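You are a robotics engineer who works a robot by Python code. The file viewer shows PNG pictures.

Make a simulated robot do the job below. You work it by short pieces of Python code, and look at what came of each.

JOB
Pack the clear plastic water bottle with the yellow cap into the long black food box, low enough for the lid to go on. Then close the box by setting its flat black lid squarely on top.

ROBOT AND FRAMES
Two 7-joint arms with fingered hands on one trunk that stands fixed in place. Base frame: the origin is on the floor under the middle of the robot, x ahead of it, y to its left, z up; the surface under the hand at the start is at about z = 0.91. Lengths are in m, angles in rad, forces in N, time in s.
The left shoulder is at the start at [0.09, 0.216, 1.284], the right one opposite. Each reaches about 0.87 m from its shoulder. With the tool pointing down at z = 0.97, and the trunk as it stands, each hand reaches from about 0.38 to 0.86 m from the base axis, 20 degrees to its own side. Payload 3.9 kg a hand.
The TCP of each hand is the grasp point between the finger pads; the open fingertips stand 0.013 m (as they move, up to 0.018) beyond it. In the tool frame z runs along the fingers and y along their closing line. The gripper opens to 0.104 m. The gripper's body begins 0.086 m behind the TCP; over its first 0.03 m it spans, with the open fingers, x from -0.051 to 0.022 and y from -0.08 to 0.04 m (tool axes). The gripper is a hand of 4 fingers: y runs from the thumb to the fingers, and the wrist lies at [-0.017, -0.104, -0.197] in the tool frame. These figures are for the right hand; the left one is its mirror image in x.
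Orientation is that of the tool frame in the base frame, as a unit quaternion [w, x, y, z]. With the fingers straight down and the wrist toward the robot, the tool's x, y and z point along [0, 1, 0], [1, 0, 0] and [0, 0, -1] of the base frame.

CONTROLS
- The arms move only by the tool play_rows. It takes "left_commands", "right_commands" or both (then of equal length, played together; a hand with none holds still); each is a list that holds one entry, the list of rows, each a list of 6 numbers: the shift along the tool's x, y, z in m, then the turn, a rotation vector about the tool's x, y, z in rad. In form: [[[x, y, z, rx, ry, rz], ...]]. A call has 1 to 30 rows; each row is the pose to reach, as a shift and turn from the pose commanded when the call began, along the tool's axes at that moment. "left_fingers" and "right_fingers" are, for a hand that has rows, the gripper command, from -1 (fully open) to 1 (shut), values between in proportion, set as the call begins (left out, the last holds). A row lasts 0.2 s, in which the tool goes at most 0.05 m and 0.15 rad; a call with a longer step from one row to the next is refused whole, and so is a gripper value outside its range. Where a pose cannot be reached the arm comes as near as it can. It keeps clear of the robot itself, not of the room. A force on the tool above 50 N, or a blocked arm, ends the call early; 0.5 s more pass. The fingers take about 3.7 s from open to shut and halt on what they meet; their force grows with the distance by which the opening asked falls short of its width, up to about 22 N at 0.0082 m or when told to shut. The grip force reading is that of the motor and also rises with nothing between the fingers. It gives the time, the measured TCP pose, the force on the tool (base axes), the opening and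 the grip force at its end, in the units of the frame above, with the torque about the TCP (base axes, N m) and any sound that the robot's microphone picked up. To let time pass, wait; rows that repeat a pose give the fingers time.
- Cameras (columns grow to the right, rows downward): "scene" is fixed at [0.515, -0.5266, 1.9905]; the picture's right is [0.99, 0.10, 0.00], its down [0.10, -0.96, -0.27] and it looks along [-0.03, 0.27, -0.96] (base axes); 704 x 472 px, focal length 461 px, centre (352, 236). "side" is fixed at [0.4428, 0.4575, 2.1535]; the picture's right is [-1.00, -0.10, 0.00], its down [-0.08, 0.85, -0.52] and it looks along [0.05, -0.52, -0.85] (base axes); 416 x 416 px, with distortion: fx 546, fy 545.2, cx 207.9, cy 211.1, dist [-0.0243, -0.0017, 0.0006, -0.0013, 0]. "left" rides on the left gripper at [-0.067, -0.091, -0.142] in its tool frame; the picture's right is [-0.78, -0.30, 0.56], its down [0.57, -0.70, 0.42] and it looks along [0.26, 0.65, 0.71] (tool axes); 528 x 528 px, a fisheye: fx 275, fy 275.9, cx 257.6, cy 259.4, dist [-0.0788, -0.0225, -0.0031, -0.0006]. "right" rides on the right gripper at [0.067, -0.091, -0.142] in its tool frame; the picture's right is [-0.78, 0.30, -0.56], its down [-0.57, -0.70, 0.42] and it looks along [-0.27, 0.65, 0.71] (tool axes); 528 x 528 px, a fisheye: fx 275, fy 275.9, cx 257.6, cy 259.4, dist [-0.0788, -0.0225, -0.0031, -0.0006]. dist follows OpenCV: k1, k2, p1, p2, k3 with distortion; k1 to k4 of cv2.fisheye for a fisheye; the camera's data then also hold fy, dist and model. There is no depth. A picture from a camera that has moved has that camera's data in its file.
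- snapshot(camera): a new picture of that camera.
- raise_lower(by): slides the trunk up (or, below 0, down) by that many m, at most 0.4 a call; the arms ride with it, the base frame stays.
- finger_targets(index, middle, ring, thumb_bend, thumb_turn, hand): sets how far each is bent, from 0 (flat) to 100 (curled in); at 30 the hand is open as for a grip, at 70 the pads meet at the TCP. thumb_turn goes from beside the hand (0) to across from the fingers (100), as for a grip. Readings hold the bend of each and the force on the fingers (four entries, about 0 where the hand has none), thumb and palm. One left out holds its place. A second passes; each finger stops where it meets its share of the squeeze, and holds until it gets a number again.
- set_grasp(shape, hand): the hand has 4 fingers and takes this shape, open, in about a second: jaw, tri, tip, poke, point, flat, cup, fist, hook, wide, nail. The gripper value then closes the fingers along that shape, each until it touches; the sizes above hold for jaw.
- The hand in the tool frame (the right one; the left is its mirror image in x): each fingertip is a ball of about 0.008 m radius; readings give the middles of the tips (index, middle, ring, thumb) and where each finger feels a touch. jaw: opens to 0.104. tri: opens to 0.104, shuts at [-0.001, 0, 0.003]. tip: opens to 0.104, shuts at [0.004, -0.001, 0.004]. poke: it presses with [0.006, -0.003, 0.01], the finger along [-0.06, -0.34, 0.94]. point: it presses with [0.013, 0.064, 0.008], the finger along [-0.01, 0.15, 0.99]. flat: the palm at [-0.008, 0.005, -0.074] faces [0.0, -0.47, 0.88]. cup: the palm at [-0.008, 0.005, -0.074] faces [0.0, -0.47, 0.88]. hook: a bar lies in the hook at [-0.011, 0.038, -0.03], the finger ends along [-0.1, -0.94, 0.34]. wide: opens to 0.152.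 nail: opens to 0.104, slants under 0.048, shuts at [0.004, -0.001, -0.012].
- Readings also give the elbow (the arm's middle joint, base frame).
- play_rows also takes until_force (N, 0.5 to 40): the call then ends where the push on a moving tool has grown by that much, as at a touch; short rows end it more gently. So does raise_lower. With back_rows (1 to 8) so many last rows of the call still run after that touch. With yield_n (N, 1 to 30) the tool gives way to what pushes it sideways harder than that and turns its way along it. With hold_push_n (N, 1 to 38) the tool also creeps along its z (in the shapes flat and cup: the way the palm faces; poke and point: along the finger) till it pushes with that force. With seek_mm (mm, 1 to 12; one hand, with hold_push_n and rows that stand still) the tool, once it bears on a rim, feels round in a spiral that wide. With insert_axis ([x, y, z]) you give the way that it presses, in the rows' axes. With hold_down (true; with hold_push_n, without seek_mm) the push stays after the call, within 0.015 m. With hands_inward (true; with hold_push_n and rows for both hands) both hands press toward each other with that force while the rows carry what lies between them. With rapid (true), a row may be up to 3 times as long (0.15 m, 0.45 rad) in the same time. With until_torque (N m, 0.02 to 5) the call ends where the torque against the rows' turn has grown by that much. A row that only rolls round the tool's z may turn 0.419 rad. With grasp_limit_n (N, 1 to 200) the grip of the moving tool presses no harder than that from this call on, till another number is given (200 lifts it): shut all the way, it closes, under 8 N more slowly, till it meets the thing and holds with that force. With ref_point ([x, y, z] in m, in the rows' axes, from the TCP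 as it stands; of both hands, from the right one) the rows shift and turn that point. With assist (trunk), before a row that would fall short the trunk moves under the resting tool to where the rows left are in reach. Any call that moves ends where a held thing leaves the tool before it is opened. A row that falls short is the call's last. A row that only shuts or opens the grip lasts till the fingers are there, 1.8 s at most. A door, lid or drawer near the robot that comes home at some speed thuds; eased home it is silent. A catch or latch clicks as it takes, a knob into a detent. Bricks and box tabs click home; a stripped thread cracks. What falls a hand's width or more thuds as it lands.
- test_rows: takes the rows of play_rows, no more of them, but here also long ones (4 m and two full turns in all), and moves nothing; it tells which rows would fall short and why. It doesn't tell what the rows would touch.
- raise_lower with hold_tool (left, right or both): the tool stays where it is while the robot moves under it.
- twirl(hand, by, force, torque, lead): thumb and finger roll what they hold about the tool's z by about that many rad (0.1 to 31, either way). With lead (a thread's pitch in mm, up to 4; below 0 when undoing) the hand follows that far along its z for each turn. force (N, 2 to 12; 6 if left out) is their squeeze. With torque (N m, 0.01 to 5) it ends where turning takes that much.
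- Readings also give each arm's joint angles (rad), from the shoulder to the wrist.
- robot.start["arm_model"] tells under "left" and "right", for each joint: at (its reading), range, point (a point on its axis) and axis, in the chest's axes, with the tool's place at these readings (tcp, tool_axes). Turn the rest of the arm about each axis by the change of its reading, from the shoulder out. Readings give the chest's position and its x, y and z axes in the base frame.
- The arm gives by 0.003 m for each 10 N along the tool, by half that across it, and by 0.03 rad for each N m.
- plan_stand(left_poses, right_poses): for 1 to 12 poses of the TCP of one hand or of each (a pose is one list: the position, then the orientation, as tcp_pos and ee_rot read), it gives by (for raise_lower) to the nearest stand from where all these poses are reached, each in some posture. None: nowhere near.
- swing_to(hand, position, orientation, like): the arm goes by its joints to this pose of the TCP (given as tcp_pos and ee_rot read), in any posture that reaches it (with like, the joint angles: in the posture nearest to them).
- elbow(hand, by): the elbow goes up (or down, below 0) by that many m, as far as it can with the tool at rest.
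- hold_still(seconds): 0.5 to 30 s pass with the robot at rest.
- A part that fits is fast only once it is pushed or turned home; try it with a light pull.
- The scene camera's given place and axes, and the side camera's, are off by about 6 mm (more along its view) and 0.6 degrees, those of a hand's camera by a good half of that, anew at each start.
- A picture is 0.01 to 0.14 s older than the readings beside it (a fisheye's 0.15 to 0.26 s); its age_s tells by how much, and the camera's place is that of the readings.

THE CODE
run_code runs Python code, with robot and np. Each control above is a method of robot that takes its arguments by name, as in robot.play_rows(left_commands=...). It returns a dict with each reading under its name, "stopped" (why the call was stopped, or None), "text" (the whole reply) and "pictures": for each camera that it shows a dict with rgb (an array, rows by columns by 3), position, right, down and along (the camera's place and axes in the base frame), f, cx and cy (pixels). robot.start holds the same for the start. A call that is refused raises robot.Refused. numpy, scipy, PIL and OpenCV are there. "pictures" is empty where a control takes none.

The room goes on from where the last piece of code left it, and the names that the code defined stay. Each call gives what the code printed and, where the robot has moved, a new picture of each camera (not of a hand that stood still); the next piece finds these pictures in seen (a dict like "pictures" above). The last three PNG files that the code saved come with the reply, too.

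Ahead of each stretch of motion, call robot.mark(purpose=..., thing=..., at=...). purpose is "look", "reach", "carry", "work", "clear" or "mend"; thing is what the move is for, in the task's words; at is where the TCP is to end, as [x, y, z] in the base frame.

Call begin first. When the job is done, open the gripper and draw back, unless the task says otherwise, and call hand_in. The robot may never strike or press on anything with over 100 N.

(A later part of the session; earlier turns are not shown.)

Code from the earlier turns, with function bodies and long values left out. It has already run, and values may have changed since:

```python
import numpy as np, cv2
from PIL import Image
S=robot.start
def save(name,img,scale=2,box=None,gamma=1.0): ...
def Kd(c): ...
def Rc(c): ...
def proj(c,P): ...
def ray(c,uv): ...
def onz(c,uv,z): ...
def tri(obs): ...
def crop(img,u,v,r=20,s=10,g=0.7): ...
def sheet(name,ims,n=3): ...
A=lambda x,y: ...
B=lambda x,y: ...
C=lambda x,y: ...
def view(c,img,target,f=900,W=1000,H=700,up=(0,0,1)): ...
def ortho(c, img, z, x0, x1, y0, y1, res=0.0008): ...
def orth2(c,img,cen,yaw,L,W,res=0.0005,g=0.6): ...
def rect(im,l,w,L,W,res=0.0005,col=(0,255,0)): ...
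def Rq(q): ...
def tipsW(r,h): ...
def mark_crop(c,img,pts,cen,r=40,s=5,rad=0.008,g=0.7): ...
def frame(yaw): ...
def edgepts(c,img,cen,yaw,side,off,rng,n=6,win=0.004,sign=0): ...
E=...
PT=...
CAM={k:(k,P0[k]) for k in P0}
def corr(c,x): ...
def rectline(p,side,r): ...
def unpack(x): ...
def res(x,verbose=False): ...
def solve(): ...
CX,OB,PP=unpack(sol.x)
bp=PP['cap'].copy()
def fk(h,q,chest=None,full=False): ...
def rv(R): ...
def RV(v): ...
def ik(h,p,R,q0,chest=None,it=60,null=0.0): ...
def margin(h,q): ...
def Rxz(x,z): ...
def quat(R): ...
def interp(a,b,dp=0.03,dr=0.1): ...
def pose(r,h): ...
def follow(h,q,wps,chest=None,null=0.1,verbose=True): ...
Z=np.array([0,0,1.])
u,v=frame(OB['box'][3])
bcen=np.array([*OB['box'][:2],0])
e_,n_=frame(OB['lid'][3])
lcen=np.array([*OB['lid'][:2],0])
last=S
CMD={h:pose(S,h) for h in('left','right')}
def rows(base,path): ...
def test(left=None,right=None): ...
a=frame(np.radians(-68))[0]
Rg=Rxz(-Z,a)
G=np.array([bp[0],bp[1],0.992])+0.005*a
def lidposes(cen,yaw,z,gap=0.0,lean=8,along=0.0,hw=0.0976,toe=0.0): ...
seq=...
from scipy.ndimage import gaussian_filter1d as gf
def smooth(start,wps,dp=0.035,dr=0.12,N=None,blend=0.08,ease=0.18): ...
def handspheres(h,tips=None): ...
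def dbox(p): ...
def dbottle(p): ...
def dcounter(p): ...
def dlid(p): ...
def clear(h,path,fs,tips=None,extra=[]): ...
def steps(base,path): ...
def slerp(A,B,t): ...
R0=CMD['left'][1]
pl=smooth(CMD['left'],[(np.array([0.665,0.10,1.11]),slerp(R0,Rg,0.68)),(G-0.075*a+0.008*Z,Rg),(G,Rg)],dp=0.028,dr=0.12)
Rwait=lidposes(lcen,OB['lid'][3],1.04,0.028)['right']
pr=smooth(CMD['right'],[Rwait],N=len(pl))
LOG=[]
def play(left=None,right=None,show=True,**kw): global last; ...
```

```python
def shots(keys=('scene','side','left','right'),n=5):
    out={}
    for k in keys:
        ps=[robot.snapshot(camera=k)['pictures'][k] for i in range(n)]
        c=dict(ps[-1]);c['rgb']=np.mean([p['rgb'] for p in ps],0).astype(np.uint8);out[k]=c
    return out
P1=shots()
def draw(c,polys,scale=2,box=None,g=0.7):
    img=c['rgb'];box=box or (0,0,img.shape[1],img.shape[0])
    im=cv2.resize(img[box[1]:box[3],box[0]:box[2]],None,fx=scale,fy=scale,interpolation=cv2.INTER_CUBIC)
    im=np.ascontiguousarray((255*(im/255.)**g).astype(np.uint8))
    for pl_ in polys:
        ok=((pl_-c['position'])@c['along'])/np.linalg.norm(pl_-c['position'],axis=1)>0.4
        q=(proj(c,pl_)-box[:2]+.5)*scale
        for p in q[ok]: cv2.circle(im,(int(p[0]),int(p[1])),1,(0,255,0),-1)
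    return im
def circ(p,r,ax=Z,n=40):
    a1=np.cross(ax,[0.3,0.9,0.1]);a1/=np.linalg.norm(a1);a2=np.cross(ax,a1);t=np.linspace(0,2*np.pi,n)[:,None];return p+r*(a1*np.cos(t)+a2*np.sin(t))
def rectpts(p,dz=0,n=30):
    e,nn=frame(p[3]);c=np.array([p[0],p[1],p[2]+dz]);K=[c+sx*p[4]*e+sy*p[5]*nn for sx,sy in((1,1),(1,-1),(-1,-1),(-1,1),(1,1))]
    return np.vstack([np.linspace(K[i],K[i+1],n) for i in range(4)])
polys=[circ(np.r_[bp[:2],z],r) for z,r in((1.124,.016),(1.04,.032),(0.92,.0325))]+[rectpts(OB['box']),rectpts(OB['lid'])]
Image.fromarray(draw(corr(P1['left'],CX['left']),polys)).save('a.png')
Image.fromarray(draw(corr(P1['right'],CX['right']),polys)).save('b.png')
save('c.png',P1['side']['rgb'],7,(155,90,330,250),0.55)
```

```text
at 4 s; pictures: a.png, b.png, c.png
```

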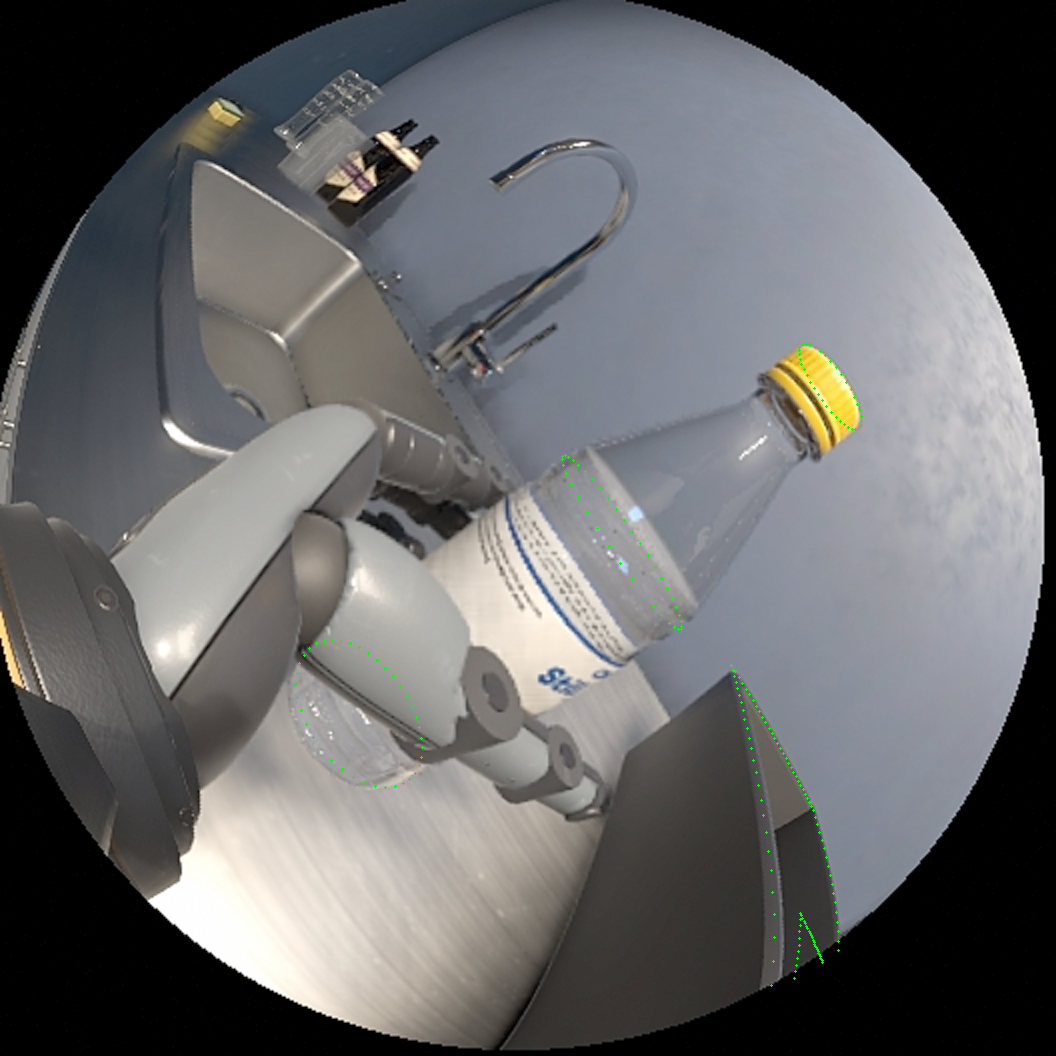

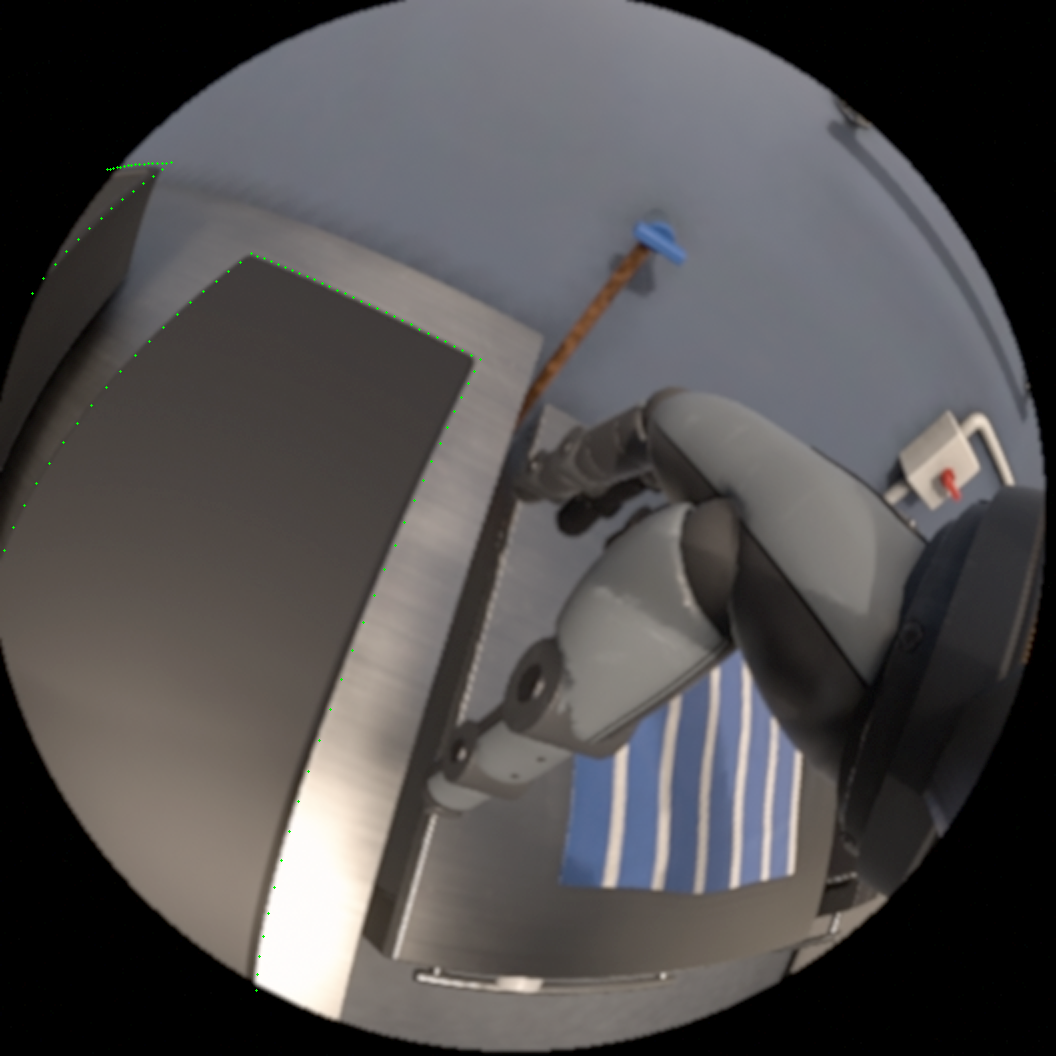

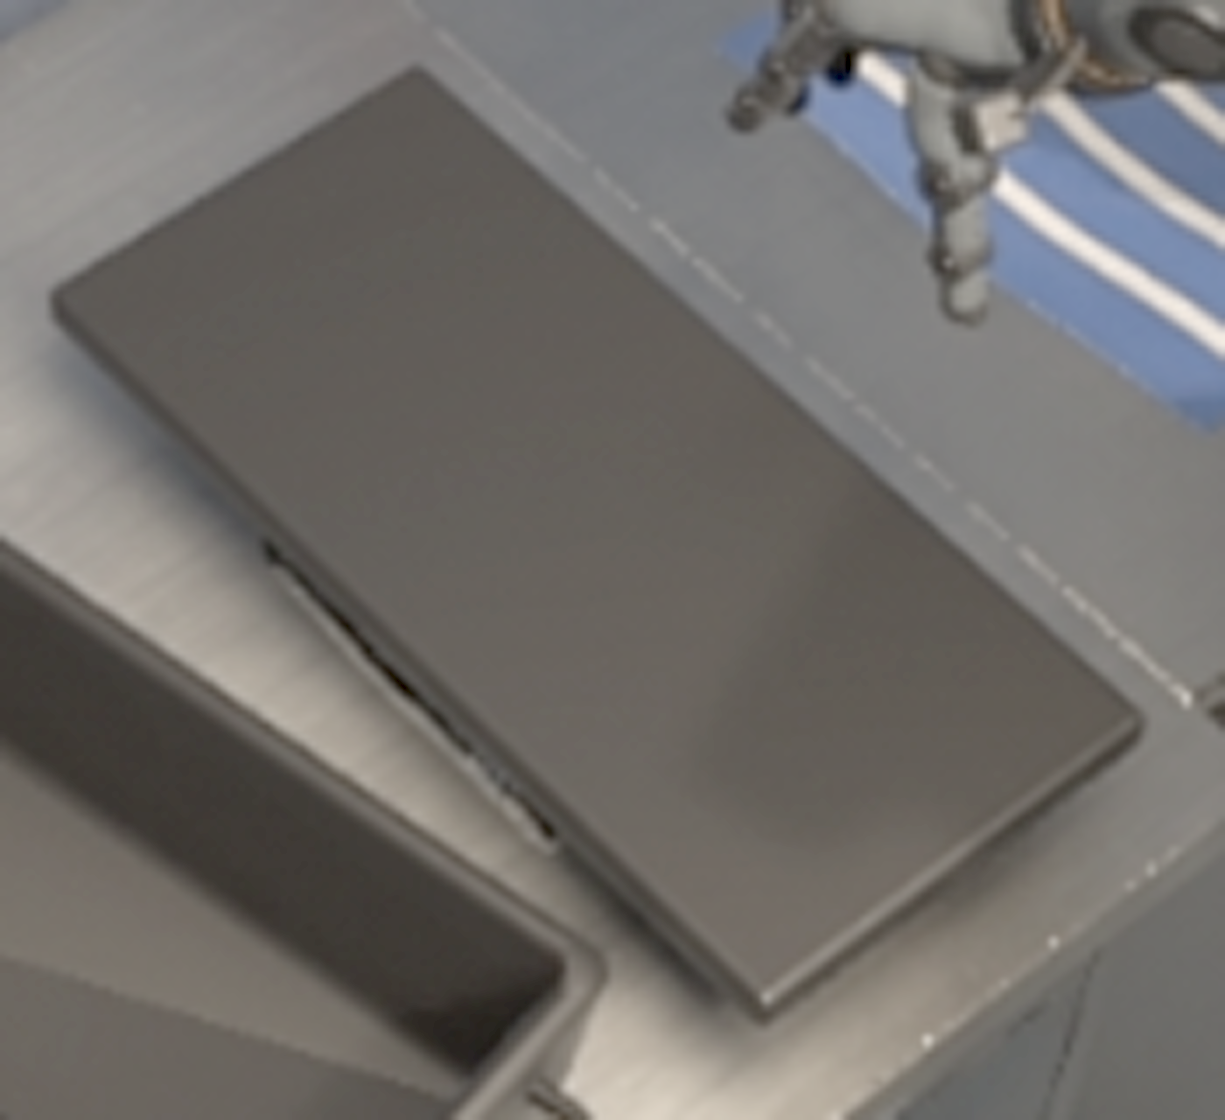

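```python
r=play([CMD['left']],left_fingers=1.0)
```

```text
left err mm [-0.   0.6  0.3] rad [ 0.004 -0.002 -0.001]
time_s: 7.8
left_tcp_pos: [0.7356, -0.0062, 0.9923]
left_ee_rot: [0.586, 0.397, 0.586, -0.394]
left_ft_force: [0.7, -1.2, 1.1]
left_mean force: [0.32, -0.19, 0.04]
left_ft_torque: [0.01, -0.02, 0.0]
left_width: 0.0481
left_grip_force: 21.8
left_shape: jaw
left_bend: [51.0, 51.0, 50.0, 53.0, 100.0]
left_finger forces: [10.9, 7.3, 2.1, 0.0, 21.3, 0.0]
left_fingertips: [[-0.0102, 0.0319, 0.004], [0.0101, 0.0314, 0.0049], [0.0325, 0.0345, 0.0013], [0.0003, -0.0354, 0.0033]]
left_touch: [[-0.0095, 0.0271, 0.0021], [0.0111, 0.0271, 0.0013], [0.032, 0.0287, -0.0017], [0.0004, -0.0307, 0.0019]]
left_joint angles: [0.489, 0.169, -0.518, 1.152, 0.213, 0.086, 1.747]
left_elbow: [0.2357, 0.244, 1.0203]
right_tcp_pos: [0.3535, -0.5221, 1.0421]
right_ee_rot: [-0.022, 0.939, 0.337, 0.065]
right_ft_force: [0.2, -0.3, 0.0]
right_mean force: [0.01, 0.01, 0.05]
right_ft_torque: [0.01, 0.05, 0.01]
right_width: 0.1037
right_grip_force: 0.0
right_shape: jaw
right_bend: [30.0, 30.0, 30.0, 30.0, 98.0]
right_finger forces: [0.1, 0.0, 0.1, 0.0, 0.0, 0.0]
right_fingertips: [[0.0112, 0.0594, 0.0029], [-0.0104, 0.0605, 0.0038], [-0.0354, 0.06, -0.0004], [-0.0004, -0.0597, 0.001]]
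right_joint angles: [-0.595, 0.773, 0.902, 2.173, -2.307, 1.443, -2.484]
right_elbow: [-0.0638, -0.4313, 1.1088]
left joints allow a turn about the tool's z of: [0.698, -2.094]
trunk travel left (down, up): [-0.716, 0.224]
chest position: [0.0002, 0.0003, 1.2636]
chest axes: [[1.0, -0.0001, -0.0001], [0.0001, 1.0, 0.0003], [0.0001, -0.0003, 1.0]]
at 8 s; pictures: scene, left, side
```

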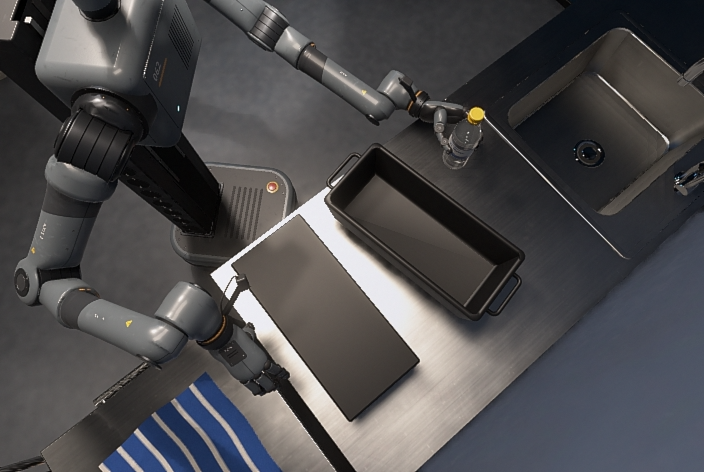

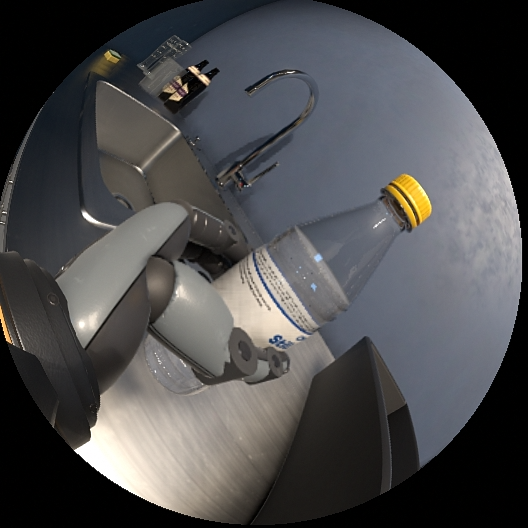

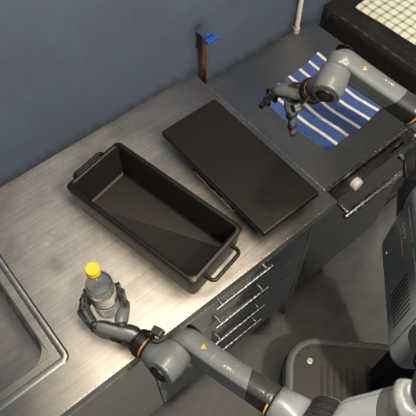

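```python
def Rlay(tilt,roll): return RV(-v*np.radians(tilt))@RV(-u*np.radians(roll))@Rxz(-u,-Z)
F=bcen-0.078*u
Rf=Rlay(4,10);Rm=Rlay(10,10)
bs=[(np.array([x,0,-0.007]),r) for x,r in((0.06,.038),(0.02,.033),(-0.02,.033),(-0.05,.032),(-0.09,.022),(-0.12,.02))]
pl=smooth(CMD['left'],[(G+0.05*Z,Rg),(0.75*G*[1,1,0]+0.25*F+1.125*Z,slerp(Rg,Rm,0.35)),(0.25*G*[1,1,0]+0.75*F+1.115*Z,slerp(Rg,Rm,0.85)),(F+1.08*Z,Rm),(F+1.05*Z,Rm)],dp=0.028,dr=0.11)
print(steps(CMD['left'],pl))
clear('left',pl,[dbox,dcounter],last['left_fingertips'],bs)
pd=smooth(pl[-1],[(F+0.955*Z,Rf)],dp=0.02)
clear('left',pd,[dbox,dcounter],last['left_fingertips'],bs)
test(pl+[pd[len(pd)//2],pd[-1],(F+0.94*Z,Rf)]);
```

```text
(np.float64(0.025), np.float64(0.105), 21)
left dbox [93, 92, 92, 90, 86, 76, 66, 61, 54, 44, 35, 29, 28, 31, 35, 39, 45, 39, 31, 26, 25]
left dcounter [-13, -3, 13, 35, 55, 74, 93, 112, 124, 128, 131, 135, 138, 142, 145, 142, 134, 122, 109, 100, 96]
left dbox [22, 13, 8, 6, 3, 2]
left dcounter [87, 69, 51, 33, 16, 7]
  TEST: every row is in reach
left fingertips at the last pose, as now bent (base frame): [[0.612, -0.164, 0.931], [0.594, -0.152, 0.93], [0.578, -0.138, 0.931], [0.565, -0.213, 0.943]]
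at 8 s; pictures: scene, side
```

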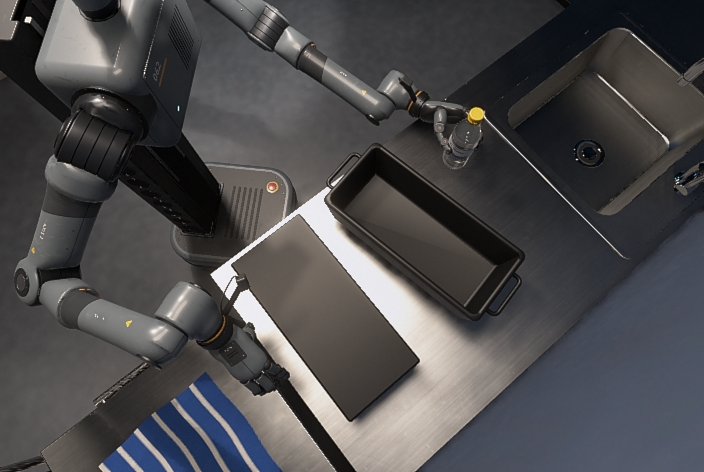

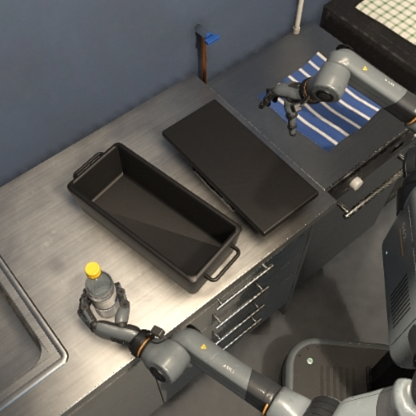

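```python
for du in(-0.07,-0.078):
    F=bcen+du*u
    pl=smooth(CMD['left'],[(G+0.05*Z,Rg),(0.75*G*[1,1,0]+0.25*F+1.13*Z,slerp(Rg,Rm,0.35)),(0.25*G*[1,1,0]+0.75*F+1.12*Z,slerp(Rg,Rm,0.85)),(F+1.08*Z,Rm),(F+1.05*Z,Rm)],dp=0.028,dr=0.11)
    t=test(pl+[(F+0.96*Z,Rf),(F+0.94*Z,Rf)])
    if 'every row' in t['text']: break
print(du)
robot.mark(purpose='carry',thing='water bottle into the long black food box',at=(F+0.953*Z).tolist())
r=play(pl)
```

```text
TEST: left hand would fall short: row 23 (row 23: the arm would meet the robot's body; short by 0.009 m and 0.0 rad; the last pose is in reach with the trunk moved by -0.05 m; with assist the robot looks for a place from which the rows are in reach)
left fingertips at the last pose, as now bent (base frame): [[0.618, -0.168, 0.931], [0.601, -0.157, 0.93], [0.585, -0.143, 0.931], [0.572, -0.218, 0.943]]
  TEST: every row is in reach
left fingertips at the last pose, as now bent (base frame): [[0.612, -0.164, 0.931], [0.594, -0.152, 0.93], [0.578, -0.138, 0.931], [0.565, -0.213, 0.943]]
-0.078
left err mm [ 1.1  1.6 -0.9] rad [ 0.001 -0.001  0.   ]
time_s: 12.3
left_tcp_pos: [0.5867, -0.1822, 1.0491]
left_ee_rot: [0.058, 0.297, 0.947, -0.108]
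left_ft_force: [0.9, 1.1, -4.0]
left_ft_torque: [-0.02, -0.02, -0.02]
left_width: 0.0486
left_grip_force: 22.0
left_shape: jaw
left_bend: [52.0, 51.0, 50.0, 50.0, 100.0]
left_finger forces: [11.7, 7.0, 2.3, 0.0, 20.9, 0.0]
left_fingertips: [[-0.0102, 0.0319, 0.004], [0.0101, 0.0314, 0.0049], [0.0321, 0.0341, 0.0], [0.0003, -0.0354, 0.0033]]
left_touch: [[-0.0101, 0.0269, 0.002], [0.0103, 0.028, 0.0015], [0.0325, 0.0281, -0.0019], [0.0003, -0.0314, 0.002]]
left_joint angles: [1.532, 0.005, -1.285, 1.122, 1.009, -1.752, 2.382]
left_elbow: [0.3573, 0.1092, 1.2473]
right_tcp_pos: [0.3523, -0.5229, 1.0413]
right_ee_rot: [-0.022, 0.939, 0.337, 0.065]
right_ft_force: [-0.1, 0.5, 0.0]
right_ft_torque: [0.02, -0.01, -0.01]
right_width: 0.1037
right_grip_force: 0.0
right_shape: jaw
right_bend: [30.0, 30.0, 30.0, 30.0, 98.0]
right_finger forces: [0.0, 0.1, 0.1, 0.1, 0.0, 0.0]
right_fingertips: [[0.0112, 0.0594, 0.0029], [-0.0104, 0.0605, 0.0038], [-0.0354, 0.06, -0.0004], [-0.0004, -0.0597, 0.001]]
right_joint angles: [-0.595, 0.775, 0.906, 2.175, -2.304, 1.445, -2.484]
right_elbow: [-0.0639, -0.4311, 1.1076]
left joints allow a turn about the tool's z of: [2.094, -0.349]
trunk travel left (down, up): [-0.716, 0.224]
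chest position: [0.001, -0.0003, 1.2613]
chest axes: [[1.0, 0.0001, -0.0006], [-0.0001, 1.0, 0.0006], [0.0006, -0.0006, 1.0]]
at 12 s; pictures: scene, left, side
```

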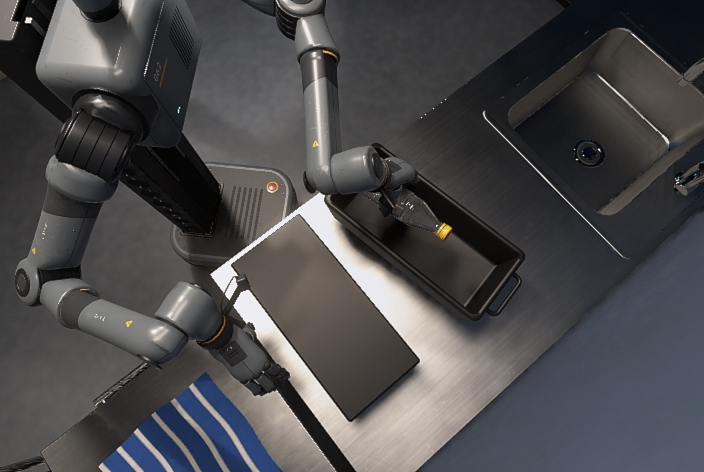

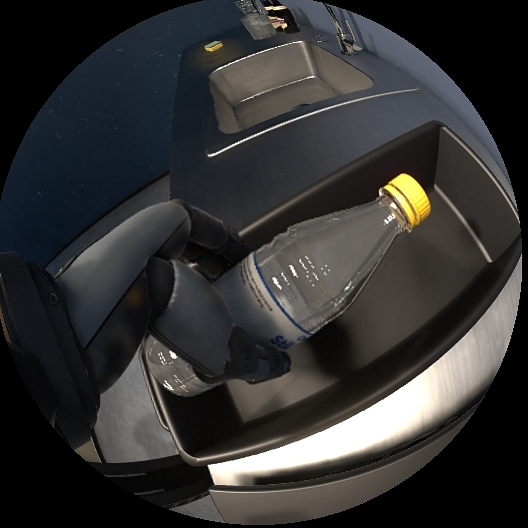

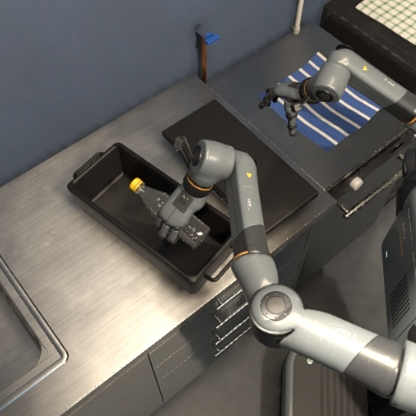

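```python
P2=shots()
Rf=Rlay(3.5,11)
pd=smooth(CMD['left'],[(F+0.972*Z,Rf)],dp=0.02)
pe=[(F+z*Z,Rf) for z in np.arange(0.968,0.939,-0.004)]
test(pd+pe)
r=play(pd,show=False);print(r['stopped'],r['left_ft_force'])
if not r['stopped'] and r['left_ft_force'][2]<-2:
    r=play(pe,until_force=3.0)
```

```text
TEST: every row is in reach
left fingertips at the last pose, as now bent (base frame): [[0.612, -0.164, 0.93], [0.594, -0.152, 0.929], [0.578, -0.138, 0.931], [0.565, -0.213, 0.944]]
left err mm [-0.2  1.5 -1.4] rad [ 0.002 -0.004  0.003]
None [-0.2, 0.4, -4.5]
left err mm [0.  2.1 9. ] rad [ 0.002 -0.004  0.003]
time_s: 15.8
left_tcp_pos: [0.5856, -0.1817, 0.949]
left_ee_rot: [0.003, 0.292, 0.951, -0.099]
left_ft_force: [-1.0, -0.1, -3.6]
left_ft_torque: [0.04, 0.07, 0.02]
left_width: 0.0479
left_grip_force: 21.9
left_shape: jaw
left_bend: [51.0, 51.0, 50.0, 51.0, 100.0]
left_finger forces: [12.1, 7.3, 1.8, 0.0, 21.0, 0.0]
left_fingertips: [[-0.0102, 0.0319, 0.004], [0.0101, 0.0314, 0.0049], [0.032, 0.0332, 0.0001], [0.0001, -0.0361, 0.0029]]
left_touch: [[-0.0095, 0.0274, 0.003], [0.0106, 0.0266, 0.0019], [0.0327, 0.0275, -0.0025], [-0.0005, -0.0293, 0.0019]]
left_joint angles: [1.574, -0.143, -1.593, 0.833, 1.288, -1.522, 2.325]
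left_elbow: [0.3396, 0.0726, 1.2393]
right_tcp_pos: [0.3523, -0.5226, 1.0412]
right_ee_rot: [-0.022, 0.939, 0.337, 0.065]
right_ft_force: [-0.5, -0.1, -1.3]
right_ft_torque: [0.02, 0.02, 0.02]
right_width: 0.1037
right_grip_force: 0.0
right_shape: jaw
right_bend: [30.0, 30.0, 30.0, 30.0, 98.0]
right_finger forces: [0.0, 0.0, 0.1, 0.0, 0.0, 0.0]
right_fingertips: [[0.0112, 0.0594, 0.0029], [-0.0104, 0.0605, 0.0038], [-0.0354, 0.06, -0.0004], [-0.0004, -0.0597, 0.001]]
right_joint angles: [-0.595, 0.775, 0.904, 2.173, -2.304, 1.447, -2.484]
right_elbow: [-0.0644, -0.4326, 1.1038]
left joints allow a turn about the tool's z of: [2.793, 0.0]
trunk travel left (down, up): [-0.715, 0.225]
chest position: [0.0015, -0.0005, 1.2618]
chest axes: [[1.0, 0.0001, -0.0005], [-0.0001, 1.0, 0.0004], [0.0005, -0.0004, 1.0]]
stopped in row 7 (left hand): the force on the tool changed by as much as was asked; the commanded pose now lies on the row's line, as far along as the tool got
at 16 s; pictures: scene, left, side
```

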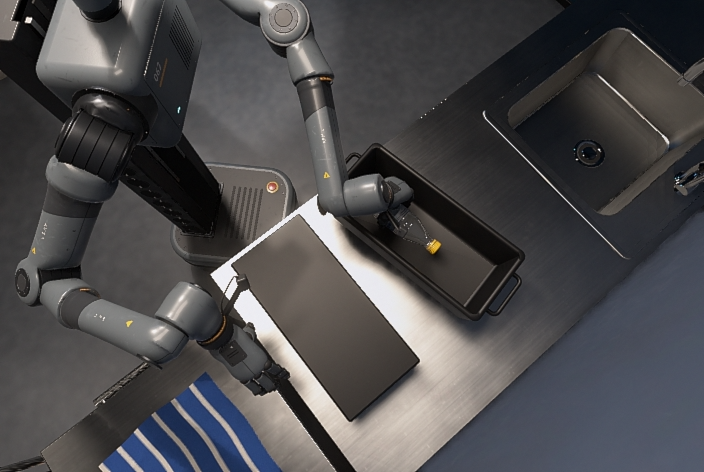

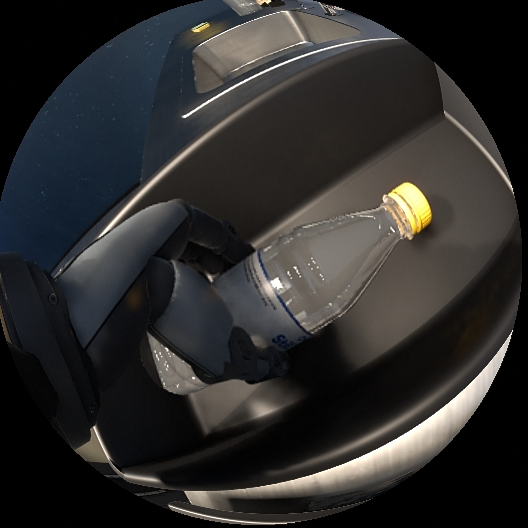

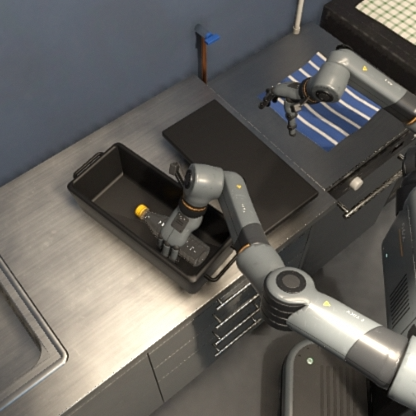

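```python
CMD['left']=(F+0.950*Z,Rf)
robot.mark(purpose='clear',thing='water bottle',at=(F+1.07*Z).tolist())
r=play([CMD['left']],left_fingers=-0.45,show=False);print(r['left_width'],r['left_finger forces'],r['left_ft_force'],r['left_fingertips'])
c2=corr(P2['left'],CX['left'])
im,vc=view(c2,c2['rgb'],[0.50,-0.33,0.95],f=700,W=1400,H=600,up=(0,0,1))
save('a.png',im,1,None,0.6)
Image.fromarray(draw(c2,[rectpts(OB['box']),rectpts(OB['lid']),rectpts(OB['lid'],-0.012)],3.5,(130,300,528,528),0.55)).save('b.png')
```

```text
left err mm [-1.5  0.9 -1.1] rad [-0.001 -0.006  0.003]
0.0774 [0.0, 1.9, 0.0, 0.1, 0.1, 0.1] [-0.8, -2.5, -0.8] [[-0.0118, 0.0442, 0.0037], [0.0113, 0.0452, 0.0042], [0.0338, 0.0447, 0.0006], [0.0, -0.045, 0.0029]]
at 17 s; pictures: scene, left, side, a.png, b.png
```

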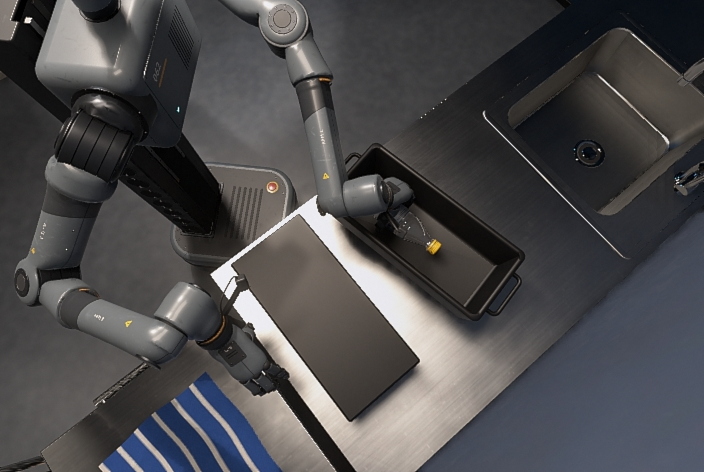

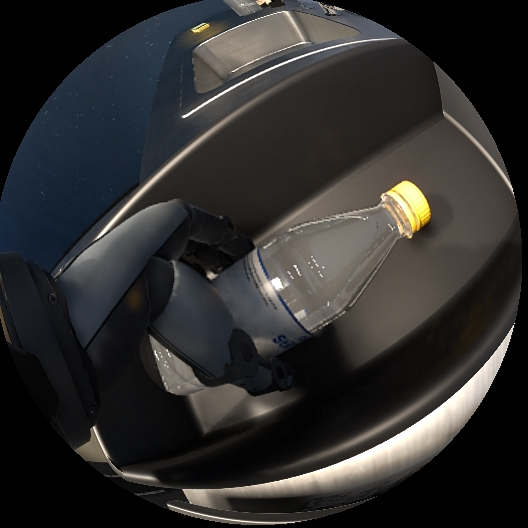

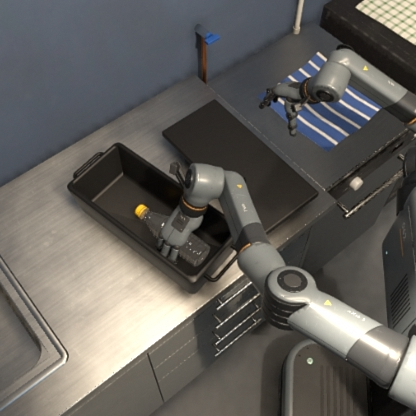

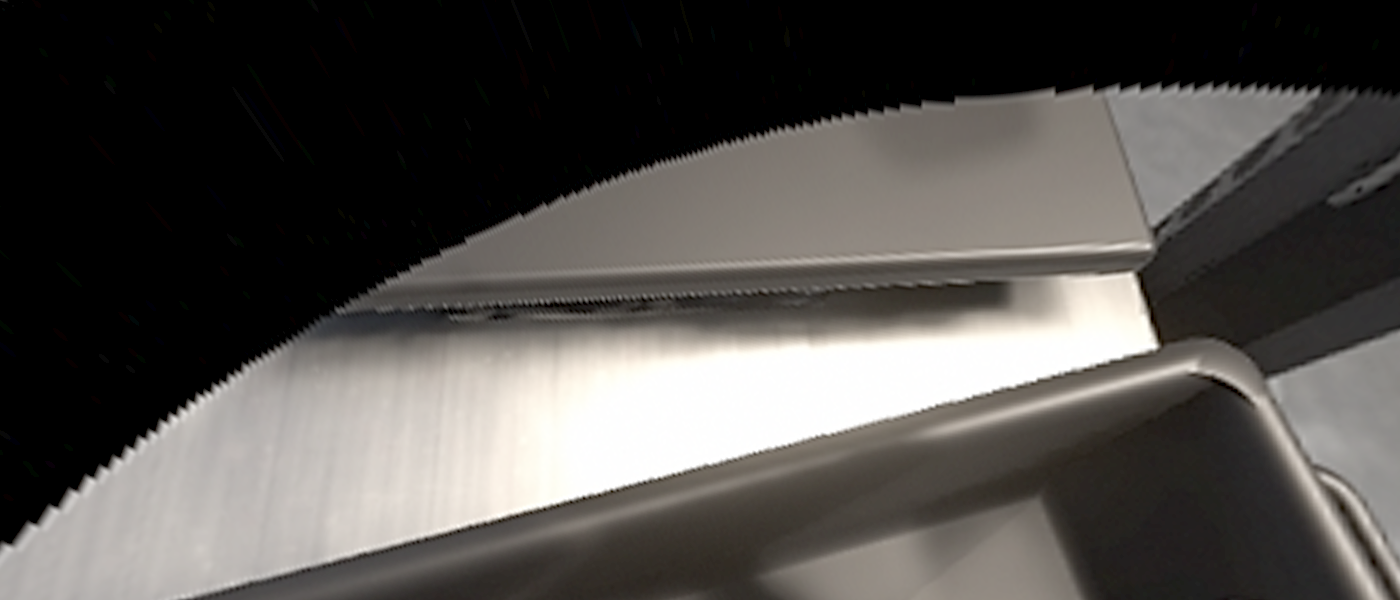

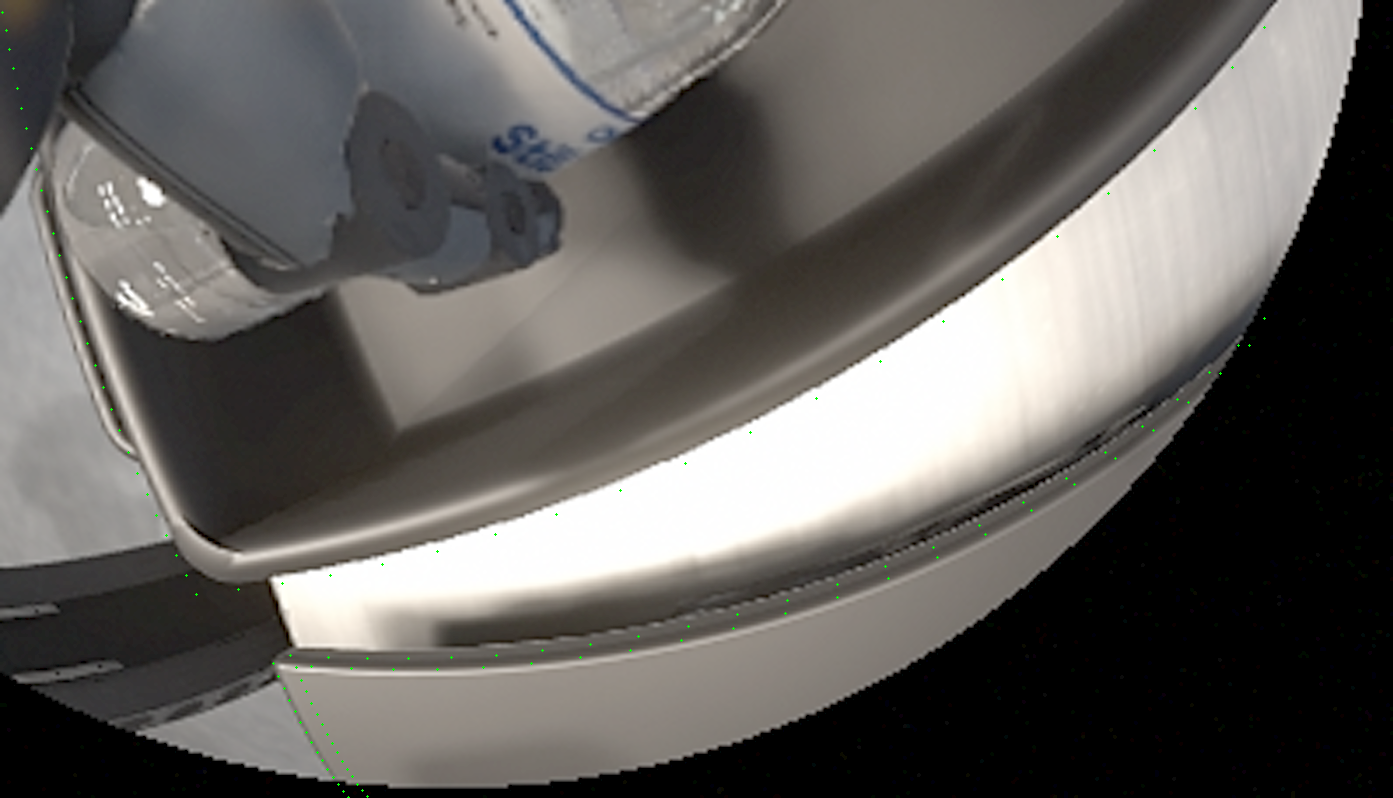

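```python
CAM.update({'scene1':('scene',P1['scene']),'side1':('side',P1['side']),'left1':('left',P1['left']),'right1':('right',P1['right']),'left2':('left',P2['left'])})
def cc(k): return corr(CAM[k][1],CX[CAM[k][0]])
def addedges(spec,win=0.004):
    out=[]
    for o,k,s,rng in spec:
        p=OB[o];off=p[4] if s in('far','near') else p[5];n=max(1,min(5,int((rng[1]-rng[0])/0.05)))
        pts,offs=edgepts(cc(k),CAM[k][1]['rgb'],p[:3]-[0,0,0.002],p[3],s,off,rng,n,win,sign=1)
        print(o,k,s,((np.array(offs)-off)*1000).round(1)); out+=[(o,k,s,q) for q in pts]
    return out
E0=list(E)
E=E0+addedges([('lid','scene1','near',(-.085,.085)),('lid','scene1','L',(-.2,-.05)),('lid','right1','R',(-.2,.19)),('lid','right1','far',(-.08,.08)),('lid','right1','L',(0.08,.19)),('lid','left2','near',(0.02,.085)),('box','left2','R',(-.17,.1)),('box','side1','R',(-.15,.0))],0.005)
PT['cap']['left1']=((830+.5)/2-.5,(387+.5)/2-.5)
sol,sg=solve(); res(sol.x,True)
CX,OB,PP=unpack(sol.x); print(CX,OB,PP['cap'],np.degrees([OB['lid'][3],OB['box'][3]]),sg[24:39],sep='\n')
def sideview(c,p,side,L=0.24,z0=0.88,z1=1.0,res=0.00035,g=0.55,inset=0.0):
    e,nn=frame(p[3]);N,T,h={'far':(e,nn,p[4]),'near':(-e,nn,p[4]),'L':(nn,e,p[5]),'R':(-nn,e,p[5])}[side]
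    A_,Z_=np.meshgrid(np.arange(-L,L,res),np.arange(z1,z0,-res));P=np.array([p[0],p[1],0])+(h-inset)*N+A_[...,None]*T+Z_[...,None]*Z
    uv=proj(c,P.reshape(-1,3)).reshape(*A_.shape,2).astype(np.float32)
    im=cv2.remap(c['rgb'],uv[...,0],uv[...,1],cv2.INTER_CUBIC);im=np.ascontiguousarray((255*(im/255.)**g).astype(np.uint8))
    for z in np.arange(z0+.01,z1,0.01):
        y=int((z1-z)/res);cv2.putText(im,'%.2f'%z,(0,y+4),0,0.4,(0,255,0))
        for x in range(50,im.shape[1],100): cv2.line(im,(x,y),(x+5,y),(0,255,0))
    return im
sheet('a.png',[sideview(cc('left2'),OB['lid'],'L'),sideview(cc('side1'),OB['lid'],'L'),sideview(cc('side1'),OB['lid'],'near'),sideview(cc('left'),OB['lid'],'L')],1)
```

```text
lid scene1 near [-0.6 -0.6 -0.6]
lid scene1 L [0.4 0.4 0.2]
lid right1 R [-0.8 -1.  -1.  -1.2 -1.4]
lid right1 far [1.8 1.6 1.2]
lid right1 L [3. 3.]
lid left2 near [2.4]
box left2 R [-2.  -2.  -1.8 -1.6 -1.6]
box side1 R [-0.4 -0.6]
cap scene [-0.1  0.4]
cap side [0.1 0.2]
cap left [-0.   0.1]
cap right [0.5 0. ]
cap left1 [ 0.  -0.1]
drain scene [0.  0.3]
drain left [-0.   0.1]
drain right [-0.1 -0.4]
estop scene [ 0.1 -0.1]
estop left [0.  0.2]
estop right [0.2 0.1]
tow1 scene [-0.1  0.1]
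tow1 side [-0.3 -0.4]
tow1 right [-0.6  0.1]
tow2 side [0. 0.]
tow2 right [0. 0.]
cfar side [ 0.  -0.1]
cfar right [-0.1 -0. ]
stove scene [0.4 0.1]
stove right [-0.3  0.8]
kp scene [1.3 0.4]
kp scene [-1.1  0.4]
kp side [-0.5  0.1]
kp side [0.2 0.6]
kp side [ 0.7 -0.8]
kp side [ 0.2 -0.6]
{('lid', 'scene', 'far'): [0.0, 0.0, 0.2], ('lid', 'scene', 'L'): [-0.2, -0.3, -0.4, -0.3], ('lid', 'scene', 'R'): [-0.8, -0.5, 0.0, 0.1, 0.4], ('lid', 'side', 'far'): [0.4, 0.4], ('lid', 'side', 'R'): [0.1, 0.1, 0.1, -0.0, 0.2], ('lid', 'right', 'near'): [0.1, -0.0, 0.3], ('lid', 'right', 'L'): [-0.2, 0.0, 0.0, 0.2, 0.2], ('lid', 'right', 'R'): [0.3, 0.1, 0.1, -0.1, -0.3], ('lid', 'right', 'far'): [-0.9, -0.5], ('box', 'scene', 'near'): [0.5, -0.5], ('box', 'scene', 'far'): [-0.0, 0.1], ('box', 'scene', 'L'): [-0.4, -0.1, -0.1, -0.1, 0.2], ('box', 'side', 'R'): [0.0, -0.3, -0.4], ('box', 'side', 'far'): [-0.4], ('box', 'left', 'L'): [-0.2, -0.2, 0.3, 0.3, 0.6], ('box', 'left', 'R'): [0.1, 0.4, 0.2, 0.4, 0.2], ('box', 'left', 'near'): [0.0, 0.3], ('box', 'left', 'far'): [-0.2, -0.5], ('box', 'right', 'L'): [0.7, 0.2, -0.2, -0.3, -0.6], ('box', 'right', 'near'): [-4.5, 0.8], ('box', 'right', 'far'): [0.9, 0.4], ('lid', 'scene1', 'near'): [-0.2, -0.2, -0.2], ('lid', 'scene1', 'L'): [0.3, 0.3, 0.1], ('lid', 'right1', 'R'): [0.3, 0.1, 0.1, -0.1, -0.3], ('lid', 'right1', 'far'): [0.1, 0.0, -0.2], ('lid', 'right1', 'L'): [0.2, 0.2], ('lid', 'left2', 'near'): [0.1], ('box', 'left2', 'R'): [-0.3, -0.3, -0.2, -0.0, -0.1], ('box', 'side1', 'R'): [0.2, 0.1]}
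{'scene': array([ 0.0025,  0.0009,  0.0124,  0.0082, -0.0096, -0.0015]), 'side': array([ 0.0003,  0.0017,  0.0004,  0.0053,  0.0019, -0.0015]), 'left': array([ 0.0009, -0.0005, -0.003 ,  0.0009,  0.0025,  0.0035]), 'right': array([ 0.0004,  0.002 , -0.0021,  0.0029, -0.0016, -0.0003])}
{'lid': array([ 0.4518, -0.4241,  0.9695, -0.7845,  0.2123,  0.0971]), 'box': array([ 0.6495, -0.2267,  1.0251, -0.5919,  0.2098,  0.0947])}
[ 0.7331 -0.0025  1.1246]
[-44.9501 -33.9153]
[0.001  0.0012 0.0018 0.0028 0.0007 0.0004 0.0011 0.0008 0.0017 0.003
 0.0007 0.0005 0.0011 0.0007 0.0011]
at 17 s; pictures: a.png
```

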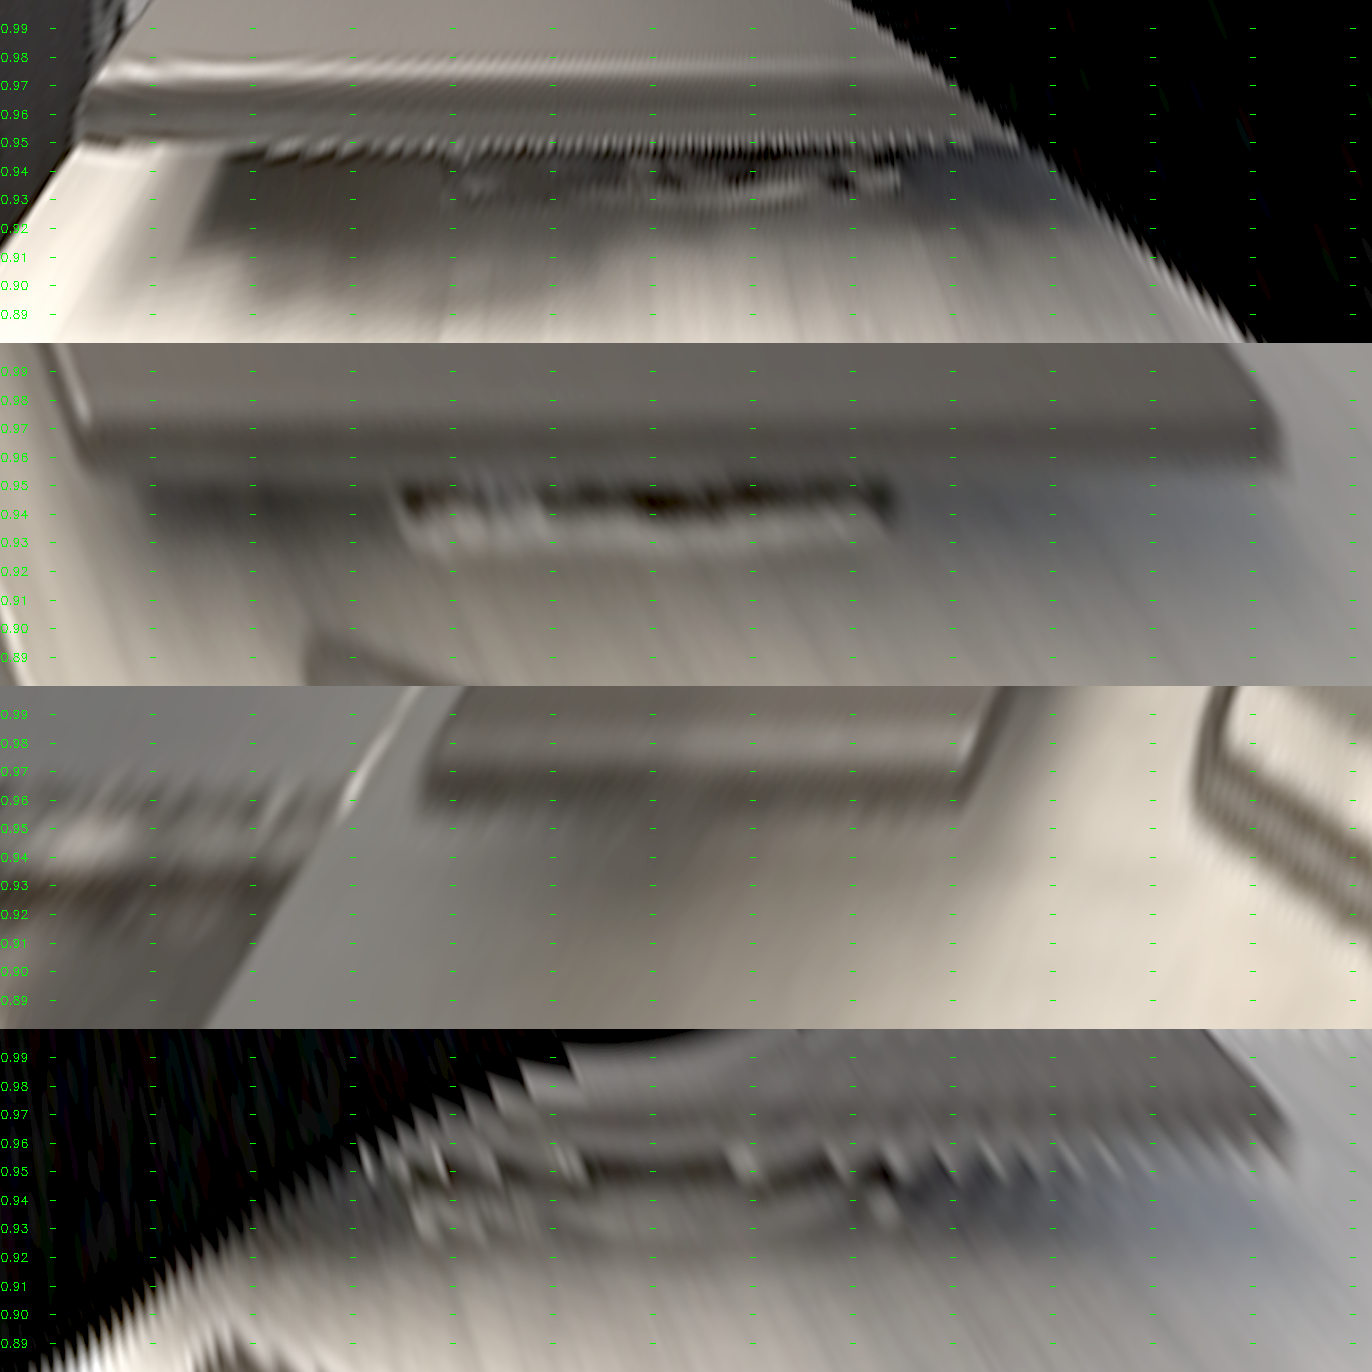

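```python
u,v=frame(OB['box'][3]);bcen=np.array([*OB['box'][:2],0])
e_,n_=frame(OB['lid'][3]);lcen=np.array([*OB['lid'][:2],0]);ly=OB['lid'][3]
LP=lambda z,gap:lidposes(lcen,ly,z,gap,lean=6,hw=0.097,toe=0.008)
up=(F+1.055*Z+0.0*v,Rlay(8,8))
p1=smooth(CMD['left'],[(F+0.99*Z+0.001*v,Rf),up],dp=0.028,blend=0.05)
tg=LP(0.99,0.014)
p2=smooth(up,[(0.8*up[0]*[1,1,0]+0.2*tg['left'][0]*[1,1,0]+1.078*Z,slerp(up[1],tg['left'][1],0.25)),(tg['left'][0]*[1,1,0]+0.006*n_+1.062*Z,slerp(up[1],tg['left'][1],0.96)),tg['left']],dp=0.028,dr=0.125,blend=0.06)
p2r=smooth(CMD['right'],[tg['right']],N=len(p2))
print(steps(CMD['left'],p1),steps(up,p2))
ex=[(np.array([0.04,0.02,-0.075]),0.012),(np.array([0.04,-0.02,-0.1]),0.012)]
clear('left',p1,[dbox],last['left_fingertips']);clear('left',p2+[LP(0.958,0.005)['left']],[dbox,dlid],None,ex)
test(p1+p2,[CMD['right']]*len(p1)+p2r)
for h in tg:
    T=LP(0.958,0)[h];w=T[0]+np.array(S[h+'_fingertips'])@T[1].T-lcen;print(h,np.c_[w@e_,w@n_,w[:,2]])
```

```text
(np.float64(0.026), np.float64(0.037), 5) (np.float64(0.025), np.float64(0.121), 19)
left dbox [2, 6, 11, 27, 31]
left dbox [20, 24, 30, 40, 47, 46, 44, 43, 43, 34, 29, 25, 25, 24, 19, 10, 10, 9, 10, 8]
left dlid [132, 131, 130, 129, 128, 123, 117, 111, 106, 101, 97, 93, 90, 86, 75, 51, 32, 22, 19, 0]
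  TEST: every row is in reach
left fingertips at the last pose, as now bent (base frame): [[0.568, -0.372, 0.989], [0.581, -0.355, 0.987], [0.596, -0.337, 0.988], [0.504, -0.306, 0.988]]
right fingertips at the last pose, as now bent (base frame): [[0.41, -0.549, 0.99], [0.393, -0.564, 0.987], [0.374, -0.579, 0.989], [0.326, -0.464, 0.99]]
left [[ 0.0592  0.1053  0.958 ]
 [ 0.0581  0.1274  0.9545]
 [ 0.0553  0.1519  0.9563]
 [-0.0595  0.1035  0.9579]]
right [[ 0.06   -0.1058  0.9581]
 [ 0.0589 -0.1272  0.9549]
 [ 0.0541 -0.1517  0.9559]
 [-0.0597 -0.1049  0.958 ]]
at 17 s; pictures: scene, side
```

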